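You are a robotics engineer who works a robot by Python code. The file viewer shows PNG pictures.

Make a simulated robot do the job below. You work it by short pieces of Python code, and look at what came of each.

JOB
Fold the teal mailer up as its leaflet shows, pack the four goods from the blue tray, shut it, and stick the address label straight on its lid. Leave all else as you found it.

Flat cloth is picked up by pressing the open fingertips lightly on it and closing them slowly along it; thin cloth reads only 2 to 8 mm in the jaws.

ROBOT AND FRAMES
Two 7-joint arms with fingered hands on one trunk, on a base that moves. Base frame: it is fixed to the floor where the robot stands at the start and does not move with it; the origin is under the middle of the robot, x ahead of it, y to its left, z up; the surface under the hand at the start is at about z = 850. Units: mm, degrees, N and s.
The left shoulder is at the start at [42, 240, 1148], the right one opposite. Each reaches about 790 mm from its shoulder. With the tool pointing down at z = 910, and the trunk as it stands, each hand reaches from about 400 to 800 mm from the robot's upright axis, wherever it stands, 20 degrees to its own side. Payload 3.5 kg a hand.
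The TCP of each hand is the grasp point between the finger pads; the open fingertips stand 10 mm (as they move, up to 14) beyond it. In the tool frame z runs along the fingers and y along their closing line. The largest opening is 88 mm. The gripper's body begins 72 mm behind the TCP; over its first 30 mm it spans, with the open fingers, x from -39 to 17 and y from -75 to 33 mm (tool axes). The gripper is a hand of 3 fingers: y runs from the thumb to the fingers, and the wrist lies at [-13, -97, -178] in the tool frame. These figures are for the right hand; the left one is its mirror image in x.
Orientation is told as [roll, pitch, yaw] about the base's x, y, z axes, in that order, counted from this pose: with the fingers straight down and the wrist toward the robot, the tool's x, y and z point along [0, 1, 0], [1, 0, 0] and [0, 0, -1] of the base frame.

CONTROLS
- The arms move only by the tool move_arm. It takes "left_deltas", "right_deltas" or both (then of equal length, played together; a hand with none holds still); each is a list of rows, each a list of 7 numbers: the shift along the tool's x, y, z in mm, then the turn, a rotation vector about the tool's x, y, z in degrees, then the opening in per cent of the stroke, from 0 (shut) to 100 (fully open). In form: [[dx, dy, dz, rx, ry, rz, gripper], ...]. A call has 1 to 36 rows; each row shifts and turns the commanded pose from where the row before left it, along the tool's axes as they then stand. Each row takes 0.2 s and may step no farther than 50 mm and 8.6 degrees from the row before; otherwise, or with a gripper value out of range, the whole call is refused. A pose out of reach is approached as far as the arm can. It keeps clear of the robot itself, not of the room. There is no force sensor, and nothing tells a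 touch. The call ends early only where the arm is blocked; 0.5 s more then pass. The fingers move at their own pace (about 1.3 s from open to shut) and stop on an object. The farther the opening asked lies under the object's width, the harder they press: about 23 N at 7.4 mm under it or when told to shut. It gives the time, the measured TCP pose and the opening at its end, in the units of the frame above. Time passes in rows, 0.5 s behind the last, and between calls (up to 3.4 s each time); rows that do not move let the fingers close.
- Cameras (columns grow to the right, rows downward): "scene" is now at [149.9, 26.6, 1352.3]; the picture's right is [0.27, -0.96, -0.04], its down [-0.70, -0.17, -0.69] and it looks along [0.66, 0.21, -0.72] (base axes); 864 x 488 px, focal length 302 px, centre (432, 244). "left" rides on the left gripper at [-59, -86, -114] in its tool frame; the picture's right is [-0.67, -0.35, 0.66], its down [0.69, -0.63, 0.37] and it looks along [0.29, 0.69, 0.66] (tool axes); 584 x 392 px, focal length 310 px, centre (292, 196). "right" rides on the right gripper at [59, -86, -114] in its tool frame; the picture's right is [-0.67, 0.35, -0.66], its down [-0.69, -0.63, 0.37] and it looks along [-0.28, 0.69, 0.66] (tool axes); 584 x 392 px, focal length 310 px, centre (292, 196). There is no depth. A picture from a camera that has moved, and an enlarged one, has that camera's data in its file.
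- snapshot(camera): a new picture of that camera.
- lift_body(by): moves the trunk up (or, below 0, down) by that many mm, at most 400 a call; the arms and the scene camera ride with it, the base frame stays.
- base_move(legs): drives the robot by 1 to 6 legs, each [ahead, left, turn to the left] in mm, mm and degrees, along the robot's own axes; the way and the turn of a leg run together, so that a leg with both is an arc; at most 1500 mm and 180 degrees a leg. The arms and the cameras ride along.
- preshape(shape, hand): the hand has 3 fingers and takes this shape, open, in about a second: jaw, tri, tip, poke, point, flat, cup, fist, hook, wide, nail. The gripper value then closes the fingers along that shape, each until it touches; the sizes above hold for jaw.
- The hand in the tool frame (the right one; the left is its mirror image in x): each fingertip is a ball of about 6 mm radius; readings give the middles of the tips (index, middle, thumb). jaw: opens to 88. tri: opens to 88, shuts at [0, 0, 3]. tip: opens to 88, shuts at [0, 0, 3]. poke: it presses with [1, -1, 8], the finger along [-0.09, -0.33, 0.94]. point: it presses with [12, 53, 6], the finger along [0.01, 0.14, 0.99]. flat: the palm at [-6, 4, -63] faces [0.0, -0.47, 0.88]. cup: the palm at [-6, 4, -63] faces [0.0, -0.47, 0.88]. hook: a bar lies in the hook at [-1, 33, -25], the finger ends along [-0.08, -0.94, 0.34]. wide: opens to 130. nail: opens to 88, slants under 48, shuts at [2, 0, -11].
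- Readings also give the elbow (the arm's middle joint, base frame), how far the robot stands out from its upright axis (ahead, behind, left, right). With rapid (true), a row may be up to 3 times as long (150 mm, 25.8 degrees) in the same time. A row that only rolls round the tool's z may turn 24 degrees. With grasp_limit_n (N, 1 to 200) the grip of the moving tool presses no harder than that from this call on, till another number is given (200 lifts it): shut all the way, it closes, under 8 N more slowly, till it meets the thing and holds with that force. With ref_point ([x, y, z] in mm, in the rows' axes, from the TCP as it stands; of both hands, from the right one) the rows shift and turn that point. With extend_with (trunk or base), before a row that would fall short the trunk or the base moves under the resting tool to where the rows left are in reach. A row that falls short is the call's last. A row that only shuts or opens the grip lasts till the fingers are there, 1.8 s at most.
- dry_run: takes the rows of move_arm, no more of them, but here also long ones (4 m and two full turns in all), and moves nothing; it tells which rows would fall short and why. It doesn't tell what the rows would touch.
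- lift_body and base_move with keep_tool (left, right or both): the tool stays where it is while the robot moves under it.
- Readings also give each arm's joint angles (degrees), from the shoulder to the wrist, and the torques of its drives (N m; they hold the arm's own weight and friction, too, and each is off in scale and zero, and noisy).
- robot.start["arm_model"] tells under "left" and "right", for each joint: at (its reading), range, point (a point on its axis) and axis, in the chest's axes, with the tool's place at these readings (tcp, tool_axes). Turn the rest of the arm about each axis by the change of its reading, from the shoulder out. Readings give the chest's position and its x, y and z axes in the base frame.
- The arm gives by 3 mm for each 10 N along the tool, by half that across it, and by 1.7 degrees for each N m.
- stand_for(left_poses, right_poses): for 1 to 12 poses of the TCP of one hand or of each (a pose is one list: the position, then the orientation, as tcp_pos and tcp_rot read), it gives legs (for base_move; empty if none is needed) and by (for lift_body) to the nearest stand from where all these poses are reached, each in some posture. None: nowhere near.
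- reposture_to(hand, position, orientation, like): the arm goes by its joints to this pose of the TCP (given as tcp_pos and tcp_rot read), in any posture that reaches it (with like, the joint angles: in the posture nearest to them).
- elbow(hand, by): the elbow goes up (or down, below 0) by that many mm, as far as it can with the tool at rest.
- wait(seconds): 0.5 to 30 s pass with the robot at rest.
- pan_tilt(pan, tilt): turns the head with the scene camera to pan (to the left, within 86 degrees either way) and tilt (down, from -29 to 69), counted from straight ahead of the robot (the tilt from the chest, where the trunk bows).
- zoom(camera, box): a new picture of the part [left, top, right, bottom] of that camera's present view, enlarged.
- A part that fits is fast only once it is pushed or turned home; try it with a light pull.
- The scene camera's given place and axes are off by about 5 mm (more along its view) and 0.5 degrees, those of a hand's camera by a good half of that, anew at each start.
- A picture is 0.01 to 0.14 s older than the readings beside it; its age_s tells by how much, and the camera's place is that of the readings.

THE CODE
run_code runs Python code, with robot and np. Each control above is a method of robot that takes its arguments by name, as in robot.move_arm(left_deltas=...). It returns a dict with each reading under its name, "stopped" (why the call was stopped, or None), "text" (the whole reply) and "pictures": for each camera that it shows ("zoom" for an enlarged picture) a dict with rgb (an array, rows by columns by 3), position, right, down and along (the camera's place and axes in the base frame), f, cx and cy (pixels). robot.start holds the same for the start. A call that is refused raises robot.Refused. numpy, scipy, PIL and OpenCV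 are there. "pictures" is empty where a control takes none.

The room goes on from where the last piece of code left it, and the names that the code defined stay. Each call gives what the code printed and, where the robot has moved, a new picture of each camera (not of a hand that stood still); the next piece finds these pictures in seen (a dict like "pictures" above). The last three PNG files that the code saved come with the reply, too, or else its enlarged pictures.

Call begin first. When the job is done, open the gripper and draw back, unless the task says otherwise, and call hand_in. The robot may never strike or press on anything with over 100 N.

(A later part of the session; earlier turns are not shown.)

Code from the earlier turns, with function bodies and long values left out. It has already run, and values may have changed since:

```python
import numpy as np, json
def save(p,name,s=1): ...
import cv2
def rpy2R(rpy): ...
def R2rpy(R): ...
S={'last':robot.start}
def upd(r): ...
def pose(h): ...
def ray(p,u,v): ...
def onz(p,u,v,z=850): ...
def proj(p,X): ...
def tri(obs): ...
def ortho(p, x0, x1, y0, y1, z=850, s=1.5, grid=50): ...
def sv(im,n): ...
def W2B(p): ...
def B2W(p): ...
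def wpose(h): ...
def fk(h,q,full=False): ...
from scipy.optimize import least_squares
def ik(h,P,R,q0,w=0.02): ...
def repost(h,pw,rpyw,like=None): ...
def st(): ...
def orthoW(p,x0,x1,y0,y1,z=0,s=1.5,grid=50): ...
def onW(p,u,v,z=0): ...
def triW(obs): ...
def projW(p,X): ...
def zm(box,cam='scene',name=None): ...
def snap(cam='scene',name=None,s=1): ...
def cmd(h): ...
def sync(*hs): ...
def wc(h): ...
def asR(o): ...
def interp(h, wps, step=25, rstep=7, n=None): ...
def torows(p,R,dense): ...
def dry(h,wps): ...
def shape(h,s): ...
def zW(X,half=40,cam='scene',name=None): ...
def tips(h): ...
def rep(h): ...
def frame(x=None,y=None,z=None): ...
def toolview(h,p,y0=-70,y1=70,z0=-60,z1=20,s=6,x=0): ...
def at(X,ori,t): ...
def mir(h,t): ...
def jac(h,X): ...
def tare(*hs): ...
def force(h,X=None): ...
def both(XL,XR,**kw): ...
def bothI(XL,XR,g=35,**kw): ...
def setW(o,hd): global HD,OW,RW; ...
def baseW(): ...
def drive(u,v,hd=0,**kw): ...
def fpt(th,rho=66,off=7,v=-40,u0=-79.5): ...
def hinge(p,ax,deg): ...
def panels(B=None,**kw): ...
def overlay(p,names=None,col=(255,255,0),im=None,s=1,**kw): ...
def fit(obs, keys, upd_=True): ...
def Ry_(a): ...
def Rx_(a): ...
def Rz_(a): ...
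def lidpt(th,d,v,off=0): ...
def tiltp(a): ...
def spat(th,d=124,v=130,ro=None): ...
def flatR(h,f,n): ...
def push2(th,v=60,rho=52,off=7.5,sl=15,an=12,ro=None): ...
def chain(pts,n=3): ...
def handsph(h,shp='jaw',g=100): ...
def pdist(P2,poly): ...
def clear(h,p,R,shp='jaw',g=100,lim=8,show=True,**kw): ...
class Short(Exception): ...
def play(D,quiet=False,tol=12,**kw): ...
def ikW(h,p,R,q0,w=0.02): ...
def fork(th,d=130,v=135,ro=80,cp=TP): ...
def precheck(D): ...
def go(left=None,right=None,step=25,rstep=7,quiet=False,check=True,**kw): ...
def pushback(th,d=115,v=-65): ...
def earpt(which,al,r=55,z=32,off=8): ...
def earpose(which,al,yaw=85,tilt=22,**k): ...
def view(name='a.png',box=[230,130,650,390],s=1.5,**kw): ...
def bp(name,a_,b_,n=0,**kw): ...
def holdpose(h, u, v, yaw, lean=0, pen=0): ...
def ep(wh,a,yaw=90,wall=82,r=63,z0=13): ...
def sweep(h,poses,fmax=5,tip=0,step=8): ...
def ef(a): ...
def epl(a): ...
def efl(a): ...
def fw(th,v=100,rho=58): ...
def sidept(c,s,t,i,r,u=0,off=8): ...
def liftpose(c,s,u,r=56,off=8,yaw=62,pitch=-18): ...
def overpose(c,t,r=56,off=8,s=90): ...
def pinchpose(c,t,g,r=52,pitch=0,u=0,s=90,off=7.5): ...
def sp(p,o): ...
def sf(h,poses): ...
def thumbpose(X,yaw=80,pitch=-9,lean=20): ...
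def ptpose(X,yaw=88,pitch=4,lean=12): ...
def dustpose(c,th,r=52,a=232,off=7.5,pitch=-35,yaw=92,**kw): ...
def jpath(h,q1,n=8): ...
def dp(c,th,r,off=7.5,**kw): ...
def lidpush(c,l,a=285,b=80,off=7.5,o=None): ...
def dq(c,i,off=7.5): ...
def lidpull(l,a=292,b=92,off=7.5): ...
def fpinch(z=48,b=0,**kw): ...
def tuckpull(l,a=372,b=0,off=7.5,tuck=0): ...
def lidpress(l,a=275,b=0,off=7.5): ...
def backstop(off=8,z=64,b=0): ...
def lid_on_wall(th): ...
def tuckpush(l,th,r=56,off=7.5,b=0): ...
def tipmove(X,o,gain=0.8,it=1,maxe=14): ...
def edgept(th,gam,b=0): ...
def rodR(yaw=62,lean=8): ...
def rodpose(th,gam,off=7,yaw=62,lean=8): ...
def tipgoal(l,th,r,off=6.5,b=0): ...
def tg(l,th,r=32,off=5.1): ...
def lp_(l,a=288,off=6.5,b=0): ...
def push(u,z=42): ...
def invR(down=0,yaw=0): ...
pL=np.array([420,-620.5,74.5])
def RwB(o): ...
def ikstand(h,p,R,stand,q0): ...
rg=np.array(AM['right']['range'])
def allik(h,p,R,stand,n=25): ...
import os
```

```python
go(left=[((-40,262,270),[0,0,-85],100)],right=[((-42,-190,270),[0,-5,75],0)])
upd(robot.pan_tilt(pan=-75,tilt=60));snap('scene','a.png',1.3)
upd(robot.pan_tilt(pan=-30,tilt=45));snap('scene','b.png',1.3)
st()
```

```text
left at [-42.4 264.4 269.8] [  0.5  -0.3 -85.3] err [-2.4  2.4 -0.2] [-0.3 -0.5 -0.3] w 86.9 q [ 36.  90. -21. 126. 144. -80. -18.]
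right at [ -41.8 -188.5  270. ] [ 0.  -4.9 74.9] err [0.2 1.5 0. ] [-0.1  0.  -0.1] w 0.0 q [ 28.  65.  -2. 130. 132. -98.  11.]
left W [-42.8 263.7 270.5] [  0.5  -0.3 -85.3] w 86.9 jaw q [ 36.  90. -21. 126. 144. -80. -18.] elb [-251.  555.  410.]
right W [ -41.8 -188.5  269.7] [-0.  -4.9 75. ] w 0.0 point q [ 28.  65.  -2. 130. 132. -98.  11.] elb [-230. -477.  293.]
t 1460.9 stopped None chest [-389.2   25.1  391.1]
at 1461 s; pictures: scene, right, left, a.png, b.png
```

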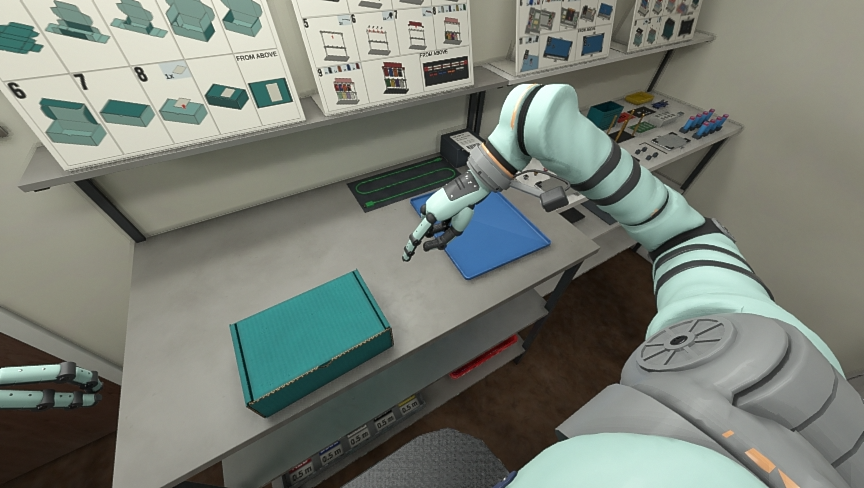

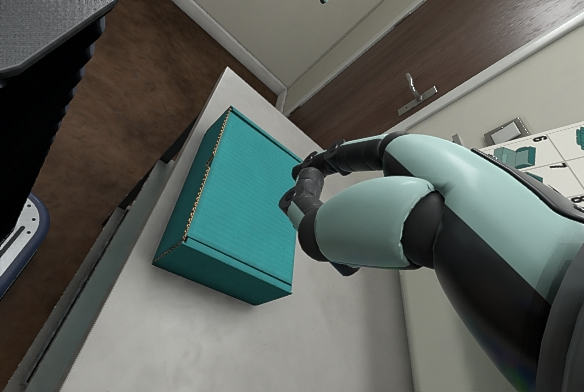

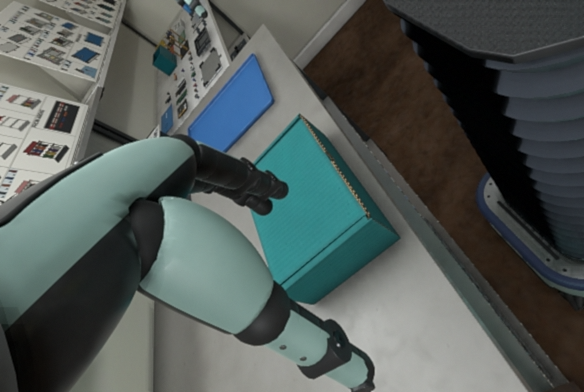

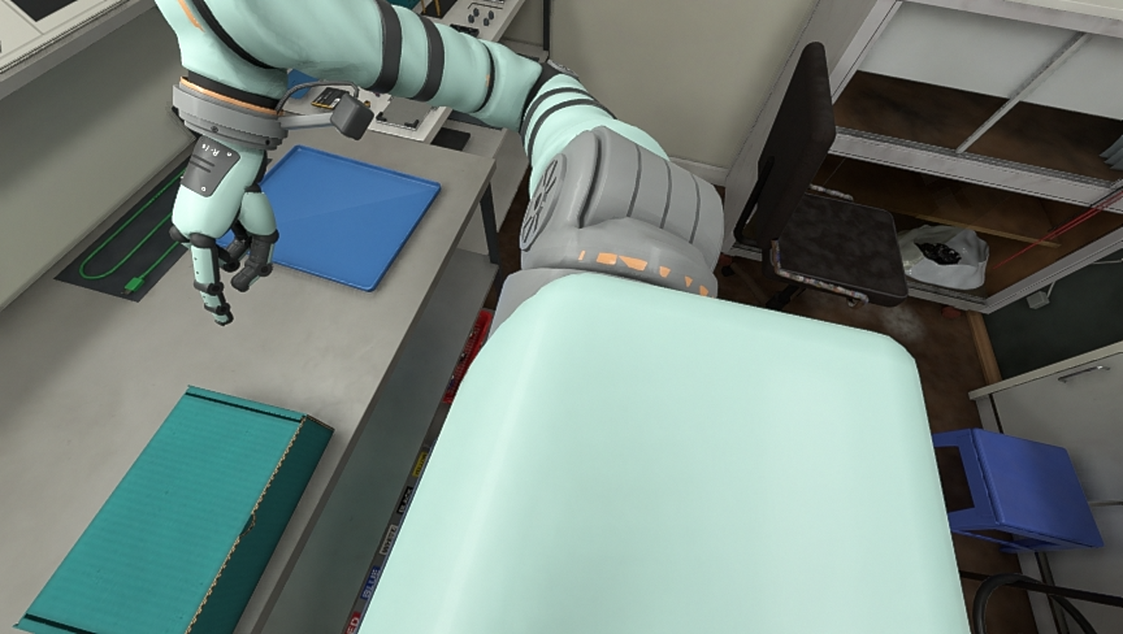

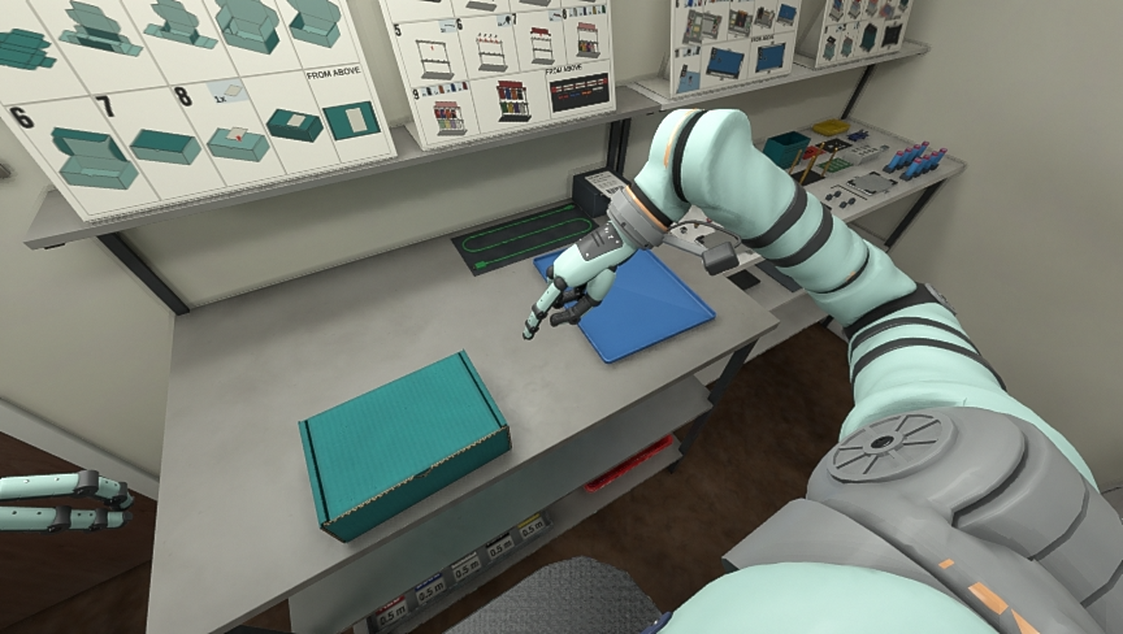

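```python
upd(robot.pan_tilt(pan=-10,tilt=45))
drive(-430,40,0)
upd(robot.lift_body(by=-90));sync();st()
b0=baseW()
for pp,RR in [((150,-200,200),invR(20,0)),((100,-150,200),invR(20,0)),((0,8,170),invR(20,2)),((0,8,115),invR(20,2))]:
    o=allik('right',pp,RR,(b0[0],b0[1],b0[2],0),20)
    print(pp,[(round(a),b) for a,b in o[:4]])
```

```text
base [-428.6   38.4   -0.3] None
left W [-94.  278.9 180.5] [  0.7  -0.3 -85.3] w 86.9 jaw q [ 28.  97. -10. 131. 146. -74. -22.] elb [-304.  573.  342.]
right W [ -93.7 -172.9  181.3] [-0.1 -4.7 75. ] w 0.0 point q [ 27.  90.  -6. 136. 134. -70.  -5.] elb [-303. -497.  307.]
t 1465.4 stopped None chest [-415.2   39.7  302. ]
(150, -200, 200) [(33, array([  57.,   47.,  -22.,  111.,   94., -130.,  -88.])), (33, array([  58.,   49.,  -24.,  111.,   94., -127.,  -88.])), (32, array([ 75.,  67., -53., 112.,  94., -98., -90.])), (32, array([ 80.,  69., -59., 112.,  94., -93., -90.]))]
(100, -150, 200) [(22, array([  60.,   47.,  -30.,  122.,  102., -138.,  -68.])), (22, array([  66.,   54.,  -38.,  122.,  100., -126.,  -70.])), (22, array([  71.,   59.,  -46.,  122.,   98., -117.,  -71.])), (21, array([  76.,   63.,  -53.,  123.,   97., -110.,  -72.]))]
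(0, 8, 170) [(16, array([  90.,   35.,  -69.,  128.,  105., -129.,  -30.])), (16, array([  97.,   38.,  -75.,  128.,  102., -119.,  -32.])), (16, array([  97.,   37.,  -75.,  128.,  102., -119.,  -32.])), (16, array([122.,  39., -99., 128.,  95., -87., -37.]))]
(0, 8, 115) [(17, array([  71.,   28.,  -63.,  127.,   97., -144.,  -30.])), (17, array([ 126.,   31., -113.,  127., -138.,   74.,  109.])), (17, array([ 124.,   32., -111.,  127., -139.,   77.,  107.])), (17, array([  84.,   34.,  -74.,  127.,   93., -125.,  -32.]))]
at 1465 s; pictures: scene, right, left
```

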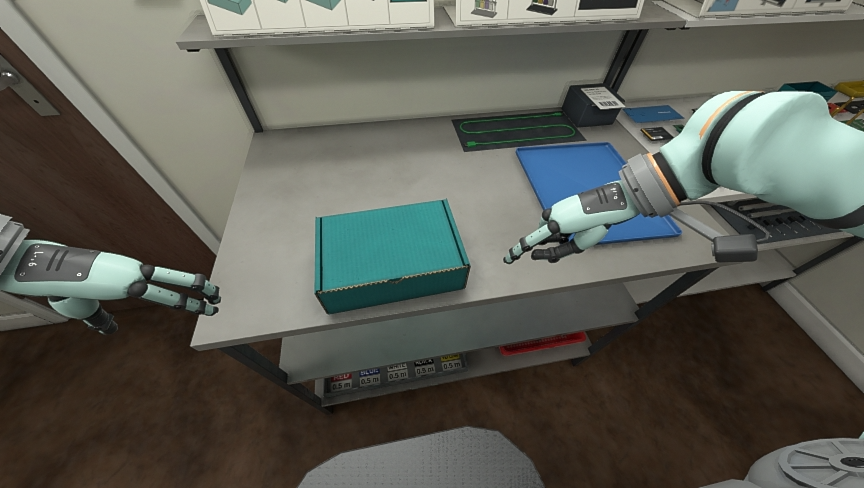

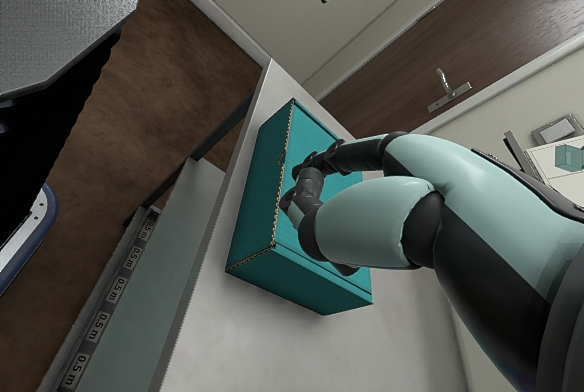

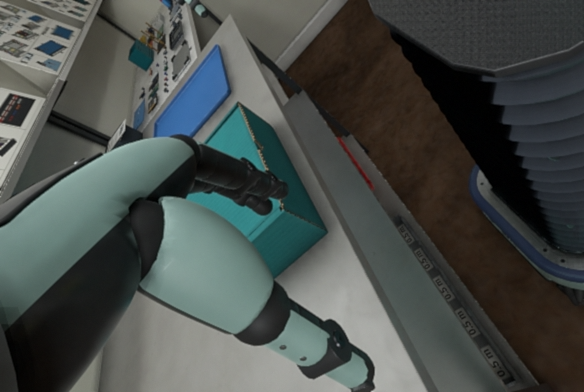

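```python
q1,e=ikW('right',np.array([120,-220,220.]),invR(20,0),np.array([72,62,-48,115,94,-105,-85.]))
print(q1.round(0),e); jpath('right',q1,10)
```

```text
[  70.   72.  -44.  118.   99. -104.  -88.] 0.0024100514829460133
[ -96. -175.  184.] [ -72. -187.  177.] [ -47. -197.  173.] [ -22. -206.  171.] [   3. -214.  173.] [  29. -219.  177.] [  53. -222.  184.] [  77. -223.  193.] [  99. -223.  205.] [ 120. -220.  220.]
at 1465 s; pictures: none, as the robot has not moved
```

```python
go(right=[((-80,-230,210),[0,-5,75],0)])
shape('right','jaw')
r=repost('right',(120,-220,220),invR(20,0),like=q1);sync();st()
```

```text
right at [ -79.8 -231.   212.7] [ 0.2 -5.2 74.9] err [ 0.2 -1.   2.7] [ 0.2  0.1 -0.1] w 0.0 q [ 12.  93.  12. 125. 149. -79. -15.]
left W [-92.7 278.2 181.5] [  0.6  -0.1 -85.2] w 86.9 jaw q [ 28.  97.  -9. 131. 146. -74. -22.] elb [-303.  572.  342.]
right W [ 119.3 -219.   218.7] [   0.5   69.9 -179.5] w 87.9 jaw q [  71.   73.  -44.  119.  100. -103.  -88.] elb [-174. -437.  310.]
t 1470.0 stopped None chest [-414.4   40.6  301.3]
at 1470 s; pictures: scene, right
```

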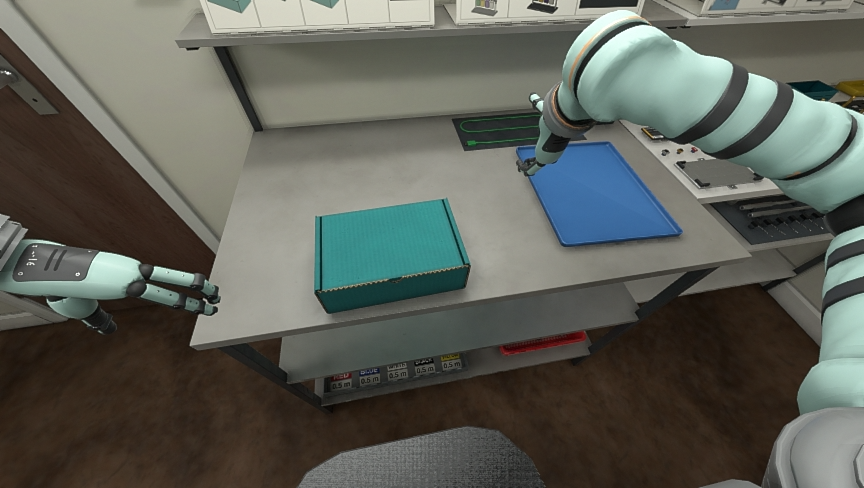

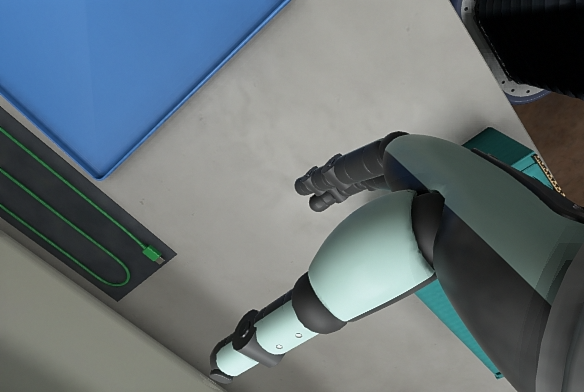

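```python
go(right=[((0,8,190),invR(20,2),25)],step=30)
print(dry(right=[((0,8,112),invR(20,2),25),((-40,8,120),invR(20,2),25)]))
st();print(S['last']['right_fingertips'])
clear('right',np.array([0,8,115.]),invR(20,2),'jaw',0,lim=30)
upd(robot.pan_tilt(pan=0,tilt=48))
```

```text
right at [ -0.1   8.3 192.1] [   0.2   70.1 -178.4] err [-0.1  0.3  2.1] [-0.1 -0.1 -0.6] w 22.4 q [  99.   39.  -72.  129.  108. -122.  -30.]
Traceback (most recent call last):
  File "code220", line 2, in <module>
    print(dry(right=[((0,8,112),invR(20,2),25),((-40,8,120),invR(20,2),25)]))
          ~~~^^^^^^^^^^^^^^^^^^^^^^^^^^^^^^^^^^^^^^^^^^^^^^^^^^^^^^^^^^^^^^^
TypeError: dry() got an unexpected keyword argument 'right'
at 1472 s; pictures: scene, right
```

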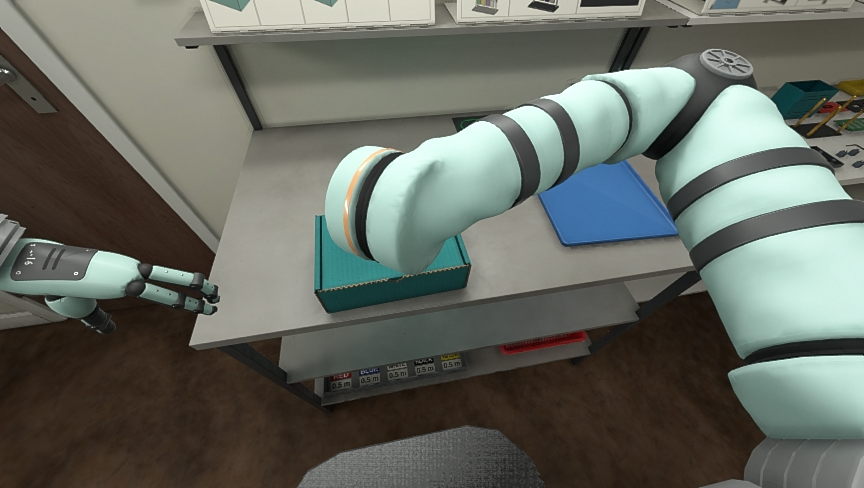

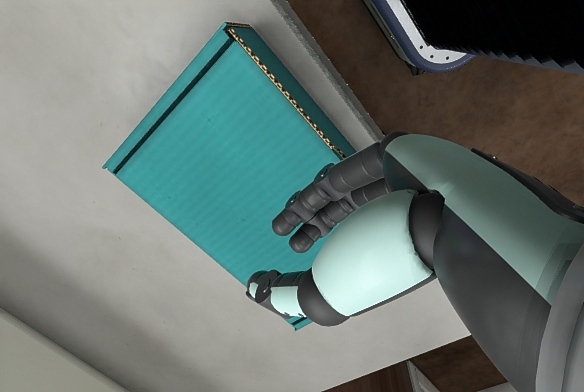

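```python
st();print(S['last']['right_fingertips'])
clear('right',np.array([0,8,115.]),invR(20,2),'jaw',0,lim=30)
```

```text
left W [-92.4 278.4 181.3] [  0.6  -0.1 -85.2] w 86.9 jaw q [ 28.  97.  -9. 131. 147. -74. -22.] elb [-304.  571.  341.]
right W [ -0.1   8.3 192.1] [   0.2   70.1 -178.4] w 22.4 jaw q [  99.   39.  -72.  129.  108. -122.  -30.] elb [ -62. -261.  354.]
t 1472.3 stopped None chest [-413.7   40.1  299.5]
[[5.0, 16.5, 3.4], [-9.3, 16.6, 3.1], [0.2, -17.7, 2.0]]
{'index-f': 12, 'middle-f': 9, 'index-lid': 17, 'middle-lid': 15, 'index-tuck': 17, 'middle-tuck': 15}
at 1472 s; pictures: none, as the robot has not moved
```

```python
print(dry('right',[((0,8,150),invR(20,2),25),((0,8,112),invR(20,2),25),((-20,8,112),invR(20,2),25),((-40,8,125),invR(25,2),25)]))
go(right=[((130,-200,200),invR(15,-10),25)],step=30)
drive(-385,-400,15)
upd(robot.pan_tilt(pan=-22,tilt=35));st()
```

```text
every row is in reach
right fingertips at the last pose, as now bent (base frame): [[222.0, 558.0, 960.0], [219.0, 571.0, 960.0], [234.0, 566.0, 992.0]]
right at [ 132.6 -200.4  201.5] [ -0.7  75.1 169.2] err [ 2.6 -0.4  1.5] [ 0.2 -0.1 -0.1] w 22.4 q [  76.   67.  -54.  119.   90. -107.  -70.]
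base [-384.3 -392.7   15.1] None
left W [-127.4  -73.5  179.6] [  0.5  -0.3 -69.8] w 86.9 jaw q [ 28.  98.  -9. 131. 147. -74. -22.] elb [-407.  151.  341.]
right W [ 218.2 -474.7  201.8] [  -0.4   75.2 -175.2] w 22.4 jaw q [  76.   67.  -54.  119.   90. -107.  -70.] elb [   6. -758.  306.]
t 1479.2 stopped None chest [-371.3 -388.7  299.7]
at 1479 s; pictures: scene, right, left
```

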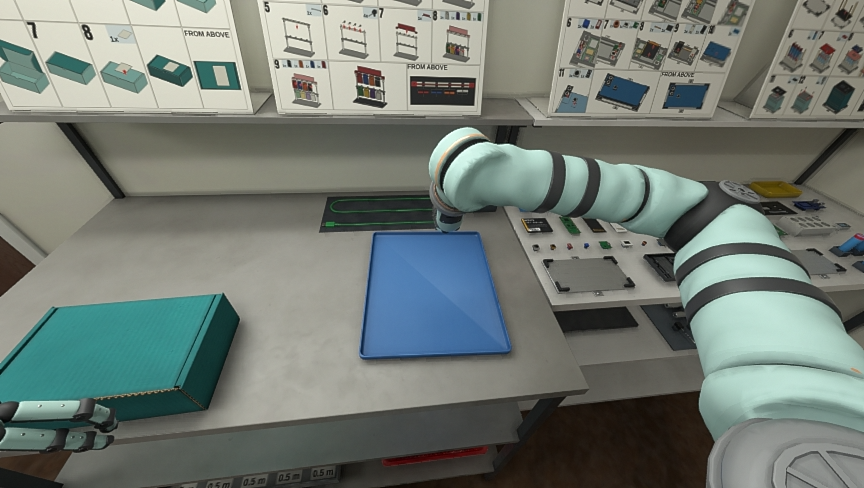

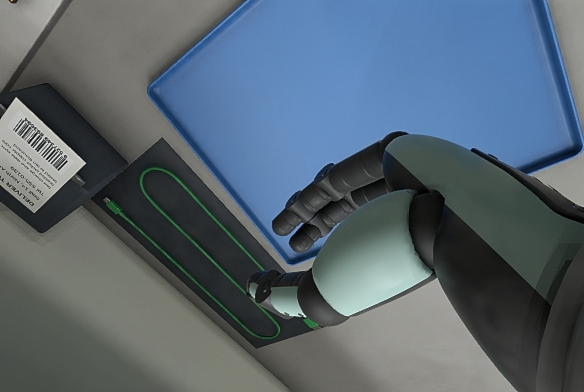

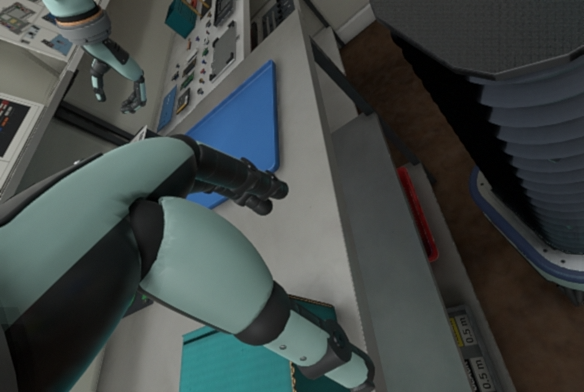

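```python
print(dry('right',[((330,-620,130),invR(5,0),25),((340,-620,76),invR(0,0),25),(pL,invR(0,0),25),((415,-620.5,125),invR(15,0),25)]))
go(right=[((280,-560,160),invR(10,0),25),((330,-620,130),invR(5,0),25)],step=30)
pA=snap('right','a.png',2)
st()
```

```text
every row is in reach
right fingertips at the last pose, as now bent (base frame): [[788.0, 24.0, 959.0], [785.0, 38.0, 959.0], [795.0, 30.0, 993.0]]
right at [ 333.  -621.7  132. ] [   0.    85.2 -179.9] err [ 3.  -1.7  2. ] [ 0.  -0.2  0.1] w 22.4 q [ 56.  75. -50. 100.  60. -69. -96.]
left W [-127.3  -74.   179.7] [  0.6  -0.2 -69.8] w 86.9 jaw q [ 28.  98.  -9. 131. 147. -74. -22.] elb [-408.  153.  339.]
right W [ 333.  -621.7  132. ] [   0.    85.2 -179.9] w 22.4 jaw q [ 56.  75. -50. 100.  60. -69. -96.] elb [ -41. -815.  269.]
t 1481.8 stopped None chest [-371.2 -389.2  299.7]
at 1482 s; pictures: scene, right, a.png
```

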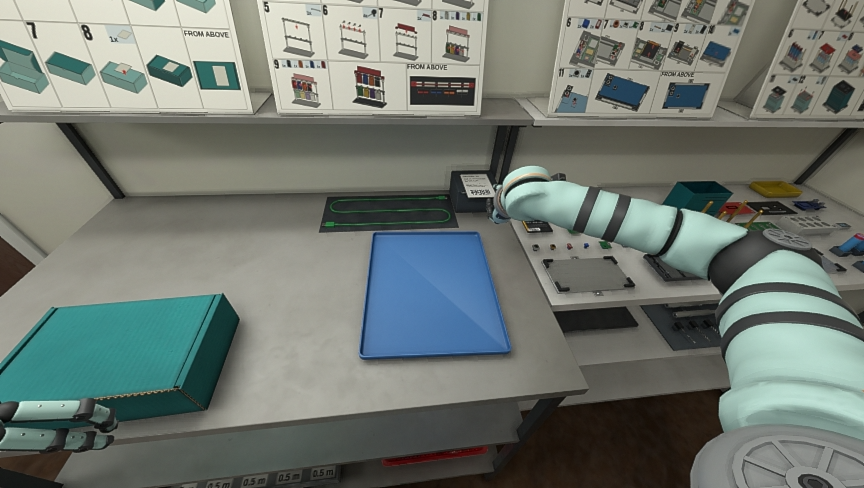

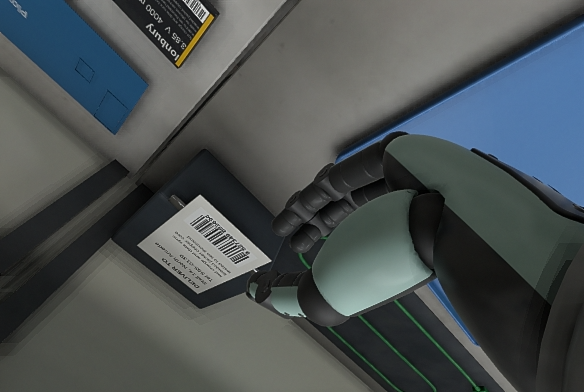

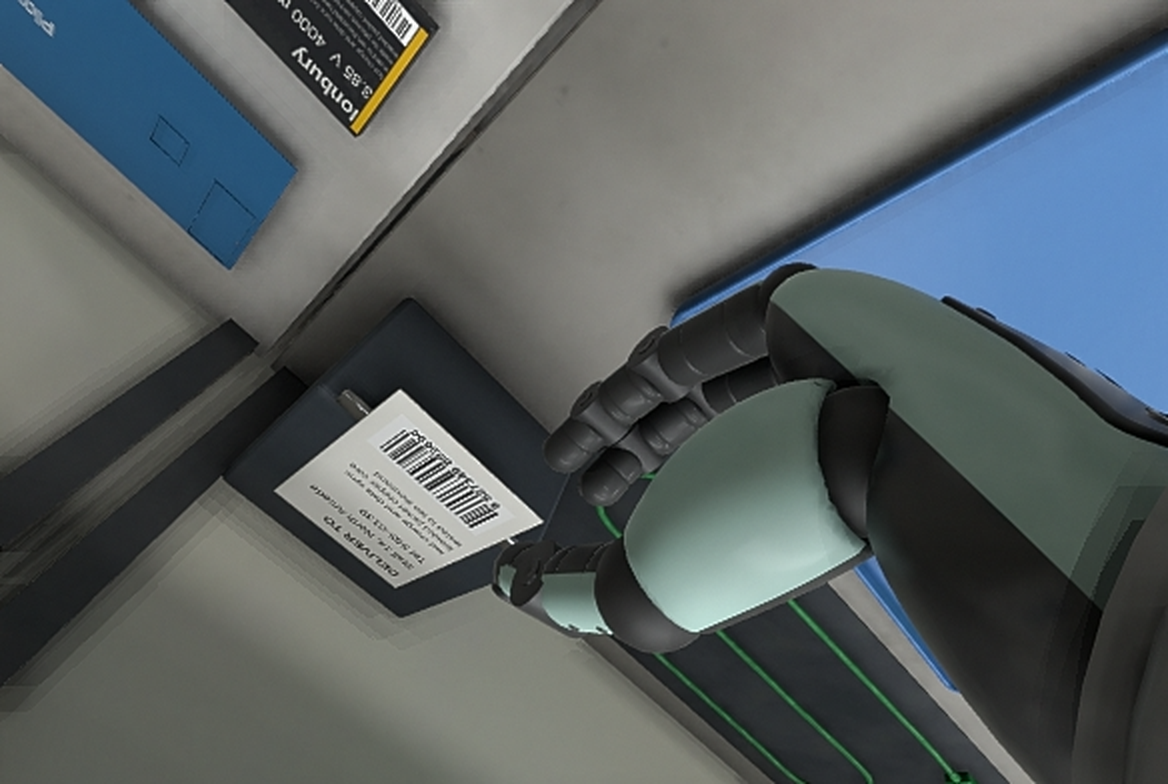

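```python
LC=np.array([[410,-582,74.5],[410,-659,74.5],[523.5,-659,74.5],[523.5,-582,74.5]])
def zfit(cam,P,m=14,name=None):
    p=snap(cam);uv=projW(p,P);H,Wd=p['rgb'].shape[:2]
    x0,y0=uv.min(0)-m;x1,y1=uv.max(0)+m;cx,cy=(x0+x1)/2,(y0+y1)/2
    hh=max((y1-y0)/2,(x1-x0)/2*H/Wd);hh=min(hh,H/2);hw=hh*Wd/H
    cx=min(max(cx,hw),Wd-hw);cy=min(max(cy,hh),H-hh)
    return zm([cx-hw,cy-hh,cx+hw,cy+hh],cam,name)
def drawq(p,P,name=None,col=(255,0,0),im=None):
    if im is None: im=np.ascontiguousarray(np.asarray(p['rgb']).astype(np.uint8)).copy()
    uv=projW(p,P)-0.5
    cv2.polylines(im,[np.round(uv*16).astype(np.int32)],True,col,1,cv2.LINE_AA,4)
    if name: sv(im,name)
    return im
zA=zfit('right',LC)
go(right=[((360,-620,77),invR(0,0),25)])
zB=zfit('right',LC)
zS=zfit('scene',LC,m=25)
drawq(zA,LC,'a.png');drawq(zB,LC,'b.png');drawq(zS,LC,'c.png');print(zA['rgb'].shape,zS['rgb'].shape)
```

```text
right at [ 361.6 -623.2   77.7] [-99.2  89.7  80.8] err [ 1.6 -3.2  0.7] [ 0.3 -0.  -0. ] w 22.4 q [ 52.  67. -52.  90.  44. -59. -96.]
(392, 584, 3) (488, 864, 3)
at 1483 s; pictures: scene, right, a.png, b.png, c.png
```

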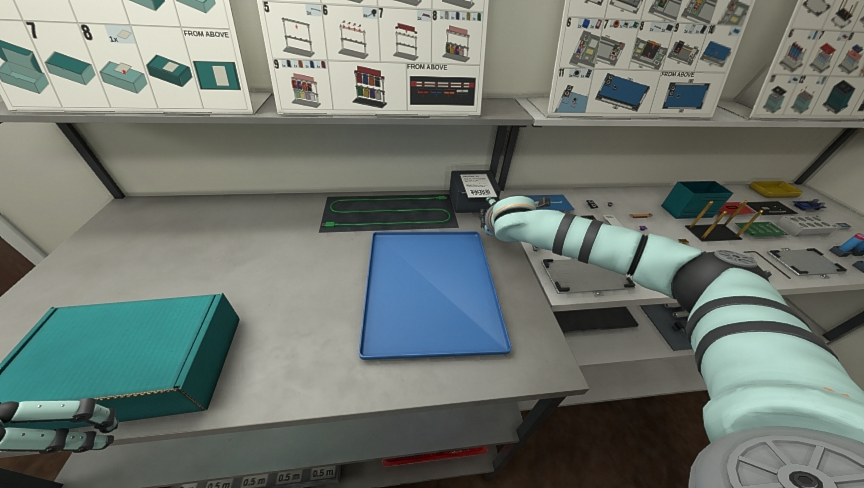

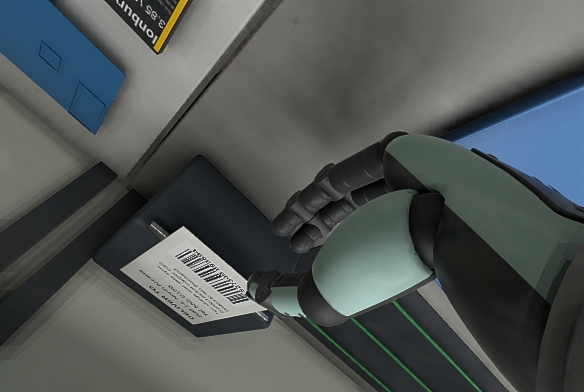

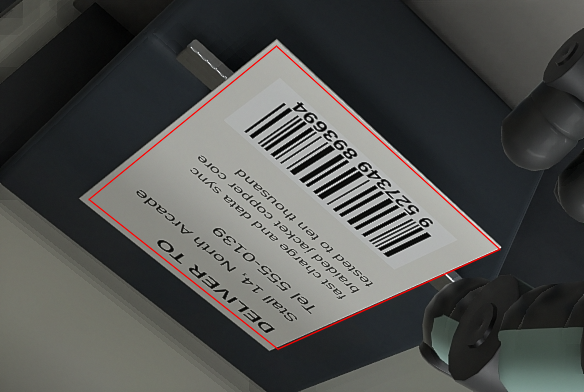

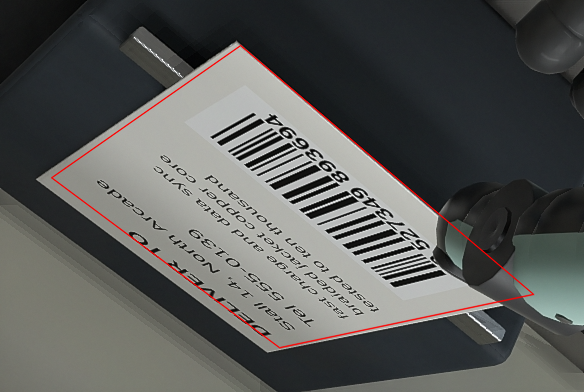

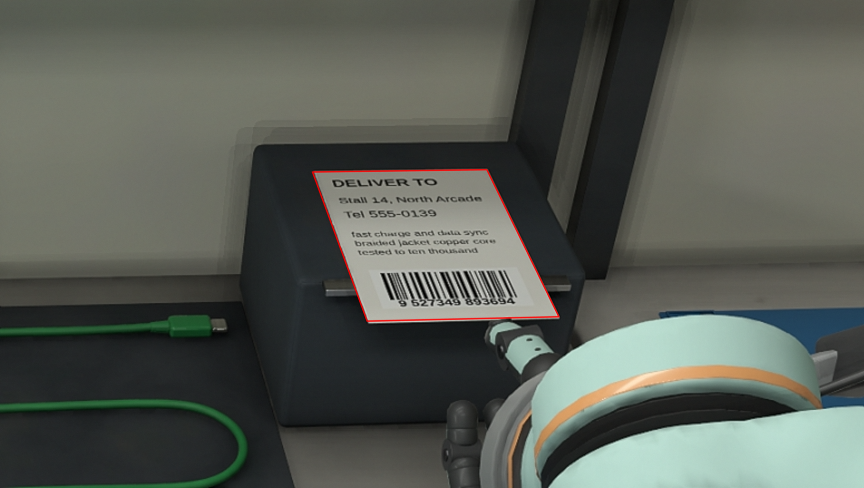

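```python
def labc(u,v,z,yaw,L,Wd): 
    return np.array([[u,v,z]])+np.array([[0,Wd/2,0],[0,-Wd/2,0],[L,-Wd/2,0],[L,Wd/2,0]])@Rz_(yaw).T
ob=[(zA,0,501,250),(zA,1,276.5,39),(zA,2,79,198.5),(zA,3,271,350.5),(zB,1,236,41),(zB,2,36.5,178.5),(zB,3,270,352.5)]
obS=[(zS,0,368.5,323.5),(zS,1,560,319.5),(zS,2,487,168),(zS,3,312,171)]
def ff(x,ob):
    C=labc(*x);return np.concatenate([(projW(p,C[i])-[a,b])/p['f']*np.linalg.norm(W2B(C[i])-p['position']) for p,i,a,b in ob])
for o in (ob,ob+obS):
    s=least_squares(ff,[410,-620,74.5,0,113,77],args=(o,));print(s.x.round(1),s.fun.round(1))
print(tips('right'))
```

```text
[ 405.  -622.2   77.7   -0.5  115.7   77.1] [ 0.5 -0.2 -0.3  0.1 -0.1 -0.2 -0.1  0.  -0.2  0.3  0.2  0.  -0.1 -0.1]
[ 408.6 -621.    74.8   -0.3  118.    78.2] [ 0.4 -0.3 -0.2  0.5  0.4  0.3 -0.   0.2  0.5 -0.2  1.6 -0.5  0.6 -1.2
 -0.3 -0.5  1.2 -0.5  1.  -1.1  0.3 -1.6]
[[ 365.  -628.1   61.2]
 [ 364.7 -613.8   61.2]
 [ 363.6 -623.5   95.4]]
at 1483 s; pictures: none, as the robot has not moved
```

```python
def drawtips(p,h,name,im=None):
    if im is None: im=np.ascontiguousarray(np.asarray(p['rgb']).astype(np.uint8)).copy()
    for t in tips(h):
        uv=projW(p,t)-0.5;d=(W2B(t)-p['position'])@p['along']
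        cv2.circle(im,tuple(np.round(uv*16).astype(int)),int(6*p['f']/d*16),(0,255,0),1,cv2.LINE_AA,4)
    sv(im,name)
z=zfit('right',tips('right'),m=25);drawtips(z,'right','a.png')
# bar ends
for nm_,o in [('right end top front',[(zA,192,40),(zB,137,27)]),('left end',[(zB,505,328),(zS,325,286)]),('right end S',[(zB,137,27),(zS,571,281)])]:
    print(nm_,triW(o))
```

```text
right end top front (array([ 429.6, -673.3,   74.6]), [0.1, 0.1])
left end (array([ 435.7, -570.4,   72.6]), [1.3, 1.3])
right end S (array([ 440.1, -673.2,   70.4]), [0.8, 0.8])
at 1483 s; pictures: a.png
```

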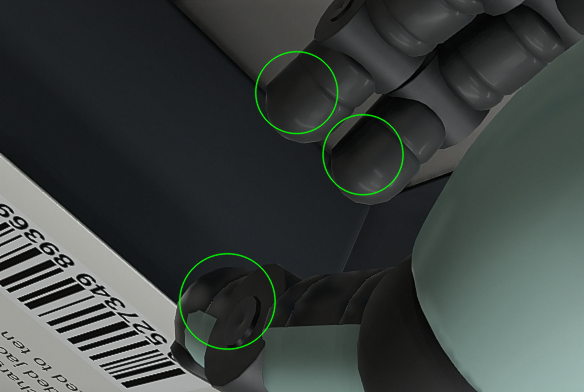

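```python
def servo(h,p,R,g=None,n=2,tol=0.7):
    p=np.asarray(p,float)
    for i in range(n):
        e=wpose(h)[0]-p
        if np.linalg.norm(e)<tol: break
        go(**{h:[(wc(h)[0]-e,R,g)]},quiet=True)
    print(h,'at',wpose(h)[0],'cmd',wc(h)[0])
go(right=[((392,-620,76.5),invR(0,0),25)],step=12)
servo('right',(394,-622,77),invR(0,0))
e=wpose('right')[0]-wc('right')[0]
go(right=[(np.array([414.5,-622,77])-e,invR(0,0),25)],step=6)
print(tips('right'))
LC=labc(406,-622,77,-0.4,116,77)
z=zfit('right',np.r_[tips('right'),LC[:2]],m=15,name='a.png')
zS=zfit('scene',LC,m=25,name='b.png')
```

```text
right at [ 394.4 -620.5   77. ] [-100.3   89.8   79.7] err [ 2.4 -0.5  0.5] [ 0.2 -0.  -0. ] w 22.4 q [  56.   63.  -53.   80.   46.  -55. -102.]
right at [ 394.1 -623.4   76.5] cmd [ 392.3 -622.2   75. ]
right at [ 414.2 -621.7   75.7] [-102.1   89.8   78. ] err [ 1.5 -0.9  0.2] [ 0.2 -0.   0.1] w 22.4 q [  58.   61.  -54.   73.   47.  -51. -107.]
[[ 417.6 -626.6   59.2]
 [ 417.3 -612.3   59.1]
 [ 416.2 -621.9   93.4]]
at 1486 s; pictures: scene, right, a.png, b.png
```

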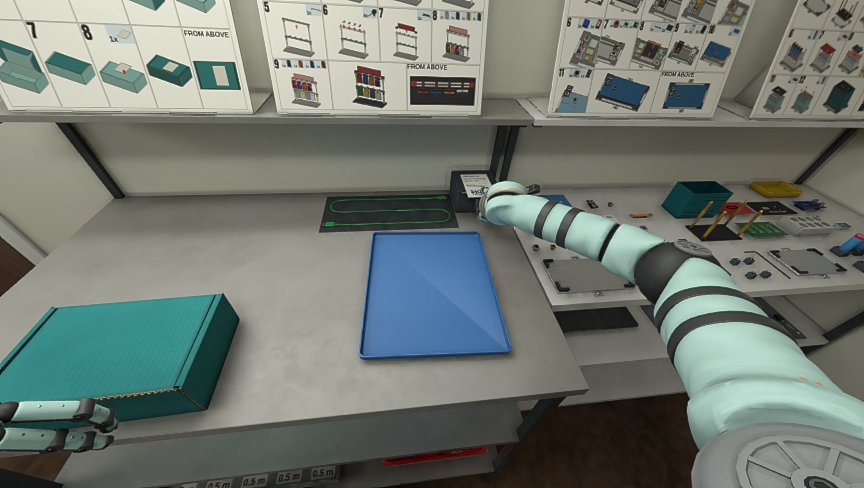

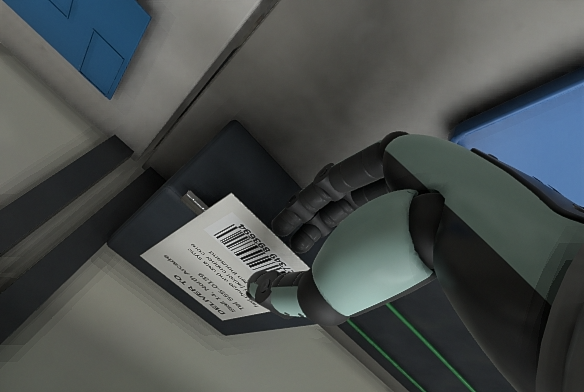

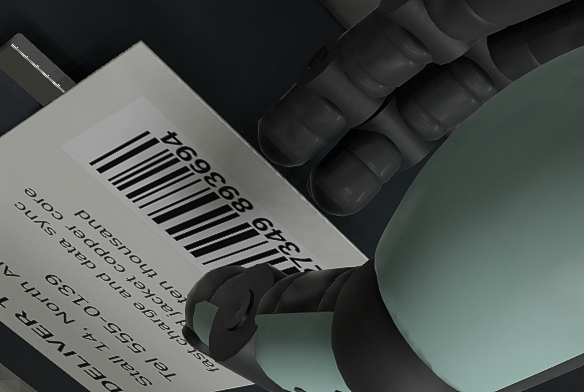

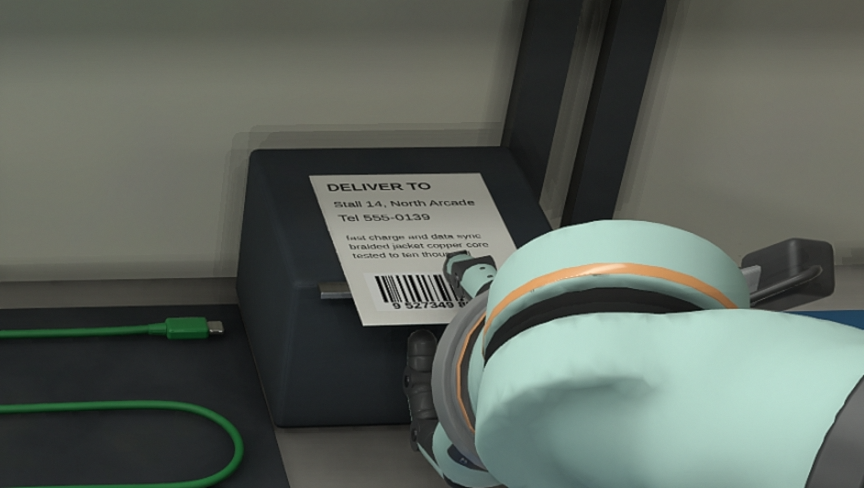

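```python
zC=z
print(triW([(zA,276.5,39),(zB,236,41),(zC,140,41)]))
print('bar',triW([(zA,192,40),(zB,137,27),(zC,18,33)]))
go(right=[(wc('right')[0]+[1,0,1],None,10,2)])
print(tips('right'))
z=zfit('right',np.r_[tips('right'),LC[:2]],m=15,name='a.png')
```

```text
(array([ 402.9, -660.8,   78.4]), [0.3, 0.2, 0.4])
bar (array([ 426.9, -673.1,   75.8]), [0.7, 0.4, 1.0])
right at [ 414.5 -622.8   77.9] [-99.2  89.8  80.7] err [ 0.8 -2.   1.4] [ 0.2 -0.  -0.1] w 9.4 q [  59.   61.  -54.   73.   47.  -51. -107.]
[[ 417.3 -628.    71. ]
 [ 416.2 -613.5   70.7]
 [ 413.8 -623.6   82.7]]
at 1488 s; pictures: scene, right, a.png
```

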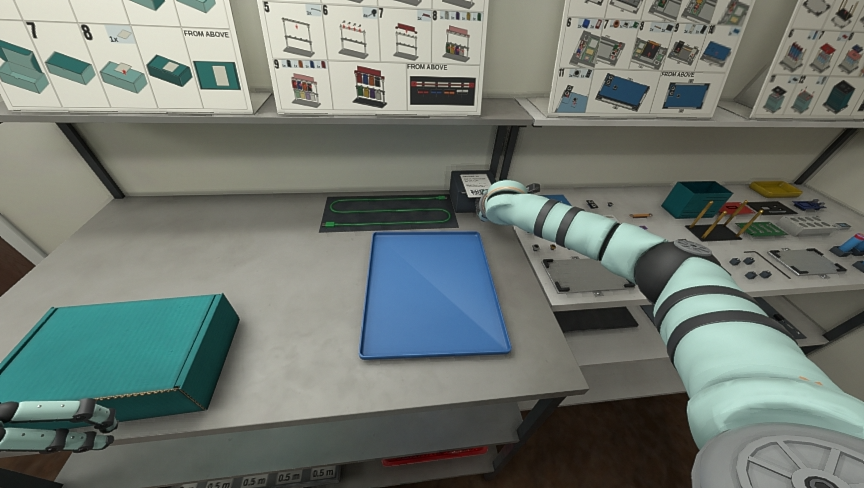

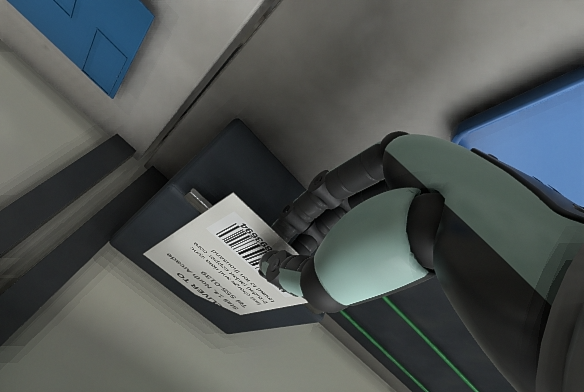

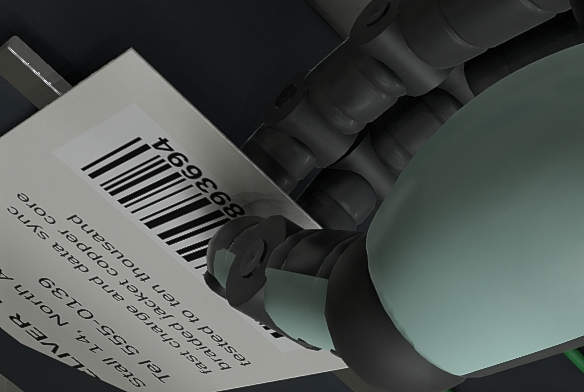

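```python
z1=zfit('right',LC,m=15,name='a.png')
z2=zfit('scene',LC,m=25,name='b.png')
rep('right');print(S['last']['right_width'],S['last']['right_fingertips'])
r=upd(robot.wait(seconds=0.5));print(S['last']['right_width'],S['last']['right_fingertips'])
```

```text
cmd [ 413.7 -620.8   76.5] at [ 414.5 -622.8   77.9] [-99.2  89.8  80.7] tips [ 5.3  6.9  2.8 -9.2  7.2  1.7  0.8 -4.8 -0.7] tz [71.  70.7 82.7] tq [16.   9.6  5.8  0.5 -0.4  0.1 -0.1]
9.4 [[5.3, 6.9, 2.8], [-9.2, 7.2, 1.7], [0.8, -4.8, -0.7]]
7.1 [[5.8, 10.6, 4.0], [-8.3, 10.8, 3.7], [-0.2, -10.8, 3.3]]
at 1488 s; pictures: scene, a.png, b.png
```

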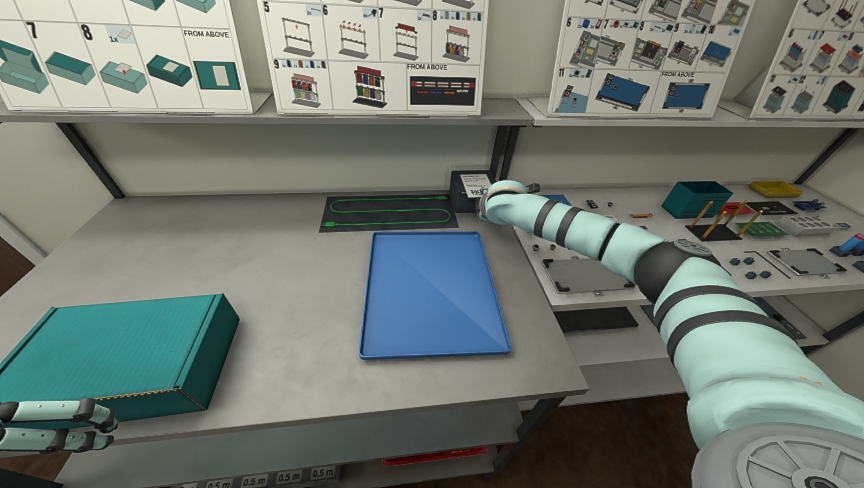

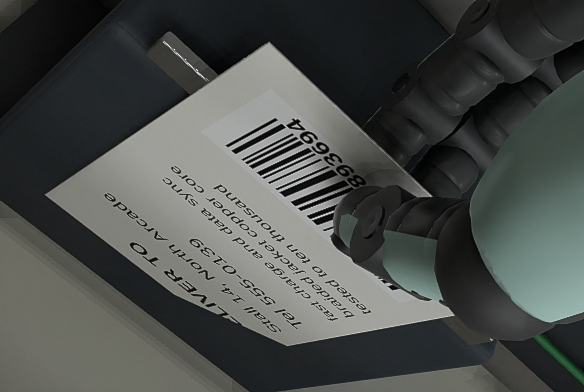

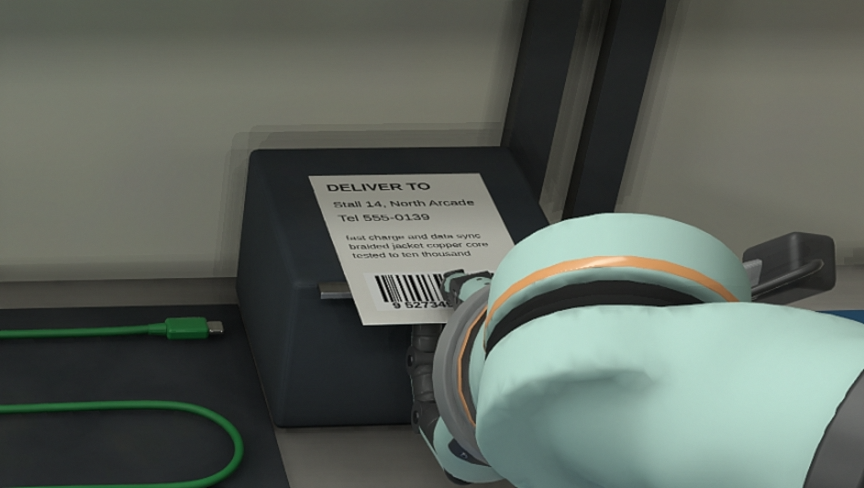

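```python
for i in range(3):
    r=upd(robot.wait(seconds=0.5));print(S['last']['right_width'],S['last']['right_fingertips'],wpose('right')[0])
z1=zfit('right',LC,m=15,name='a.png')
z2=zfit('scene',LC,m=15,name='b.png')
```

```text
7.4 [[5.8, 10.6, 4.0], [-8.3, 10.8, 3.7], [-0.2, -10.8, 3.3]] [ 414.5 -622.7   78. ]
7.4 [[5.8, 10.6, 4.0], [-8.3, 10.8, 3.7], [-0.2, -10.8, 3.3]] [ 414.5 -622.7   78. ]
7.4 [[5.8, 10.6, 4.0], [-8.3, 10.8, 3.7], [-0.2, -10.8, 3.3]] [ 414.5 -622.7   78. ]
at 1490 s; pictures: scene, a.png, b.png
```

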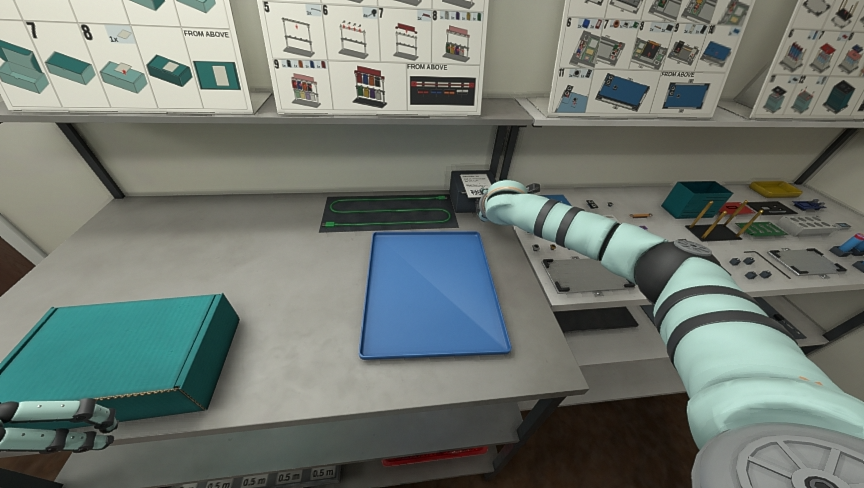

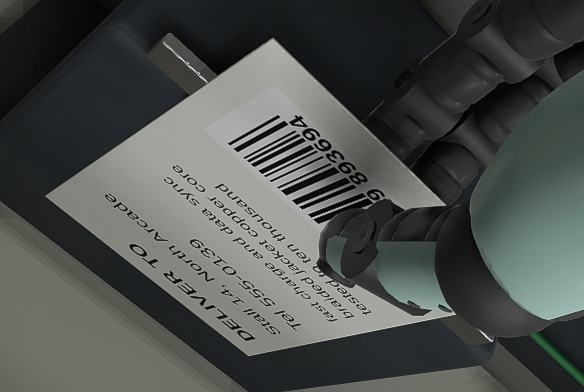

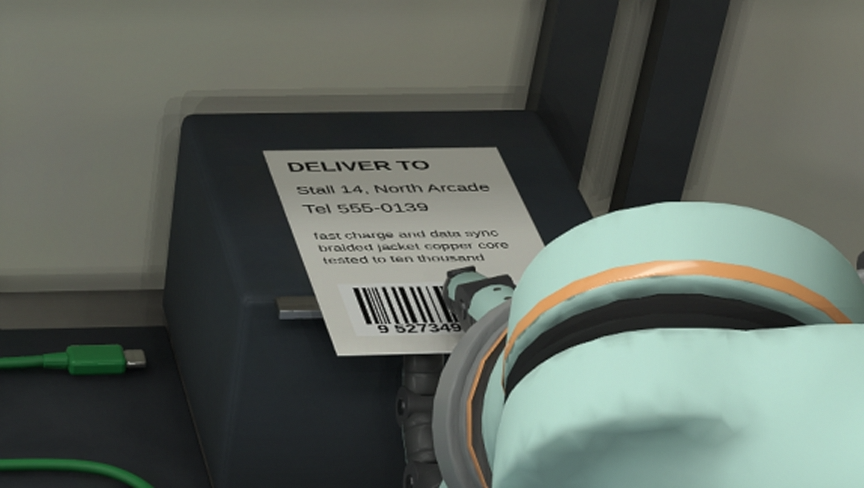

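```python
go(right=[(wc('right')[0]+[0,0,-1.5],None,10,1)])
go(right=[(None,None,0,1)])
for i in range(3):
    r=upd(robot.wait(seconds=0.5));print(S['last']['right_width'],S['last']['right_fingertips'],wpose('right')[0])
z1=zfit('right',LC,m=15,name='a.png')
z2=zfit('scene',LC,m=15,name='b.png')
```

```text
right at [ 415.4 -621.8   76.3] [-107.7   89.8   72.3] err [ 1.7 -1.   1.3] [ 0.2 -0.1  0. ] w 7.4 q [  59.   60.  -54.   73.   47.  -51. -107.]
right at [ 415.3 -621.8   76.3] [-102.8   89.8   77.1] err [ 1.6 -1.   1.3] [ 0.2 -0.  -0.1] w 0.0 q [  59.   60.  -54.   73.   47.  -51. -107.]
0.0 [[4.0, 5.1, 3.4], [-9.7, 5.0, 1.5], [0.0, -3.4, 1.5]] [ 415.3 -621.8   76.3]
0.0 [[4.0, 5.1, 3.4], [-10.8, 4.3, 2.3], [0.0, -3.4, 1.5]] [ 415.2 -621.9   76.4]
0.0 [[5.1, 3.4, 2.9], [-10.8, 3.8, 2.3], [0.0, -3.4, 1.5]] [ 415.3 -621.8   76.3]
at 1493 s; pictures: scene, right, a.png, b.png
```

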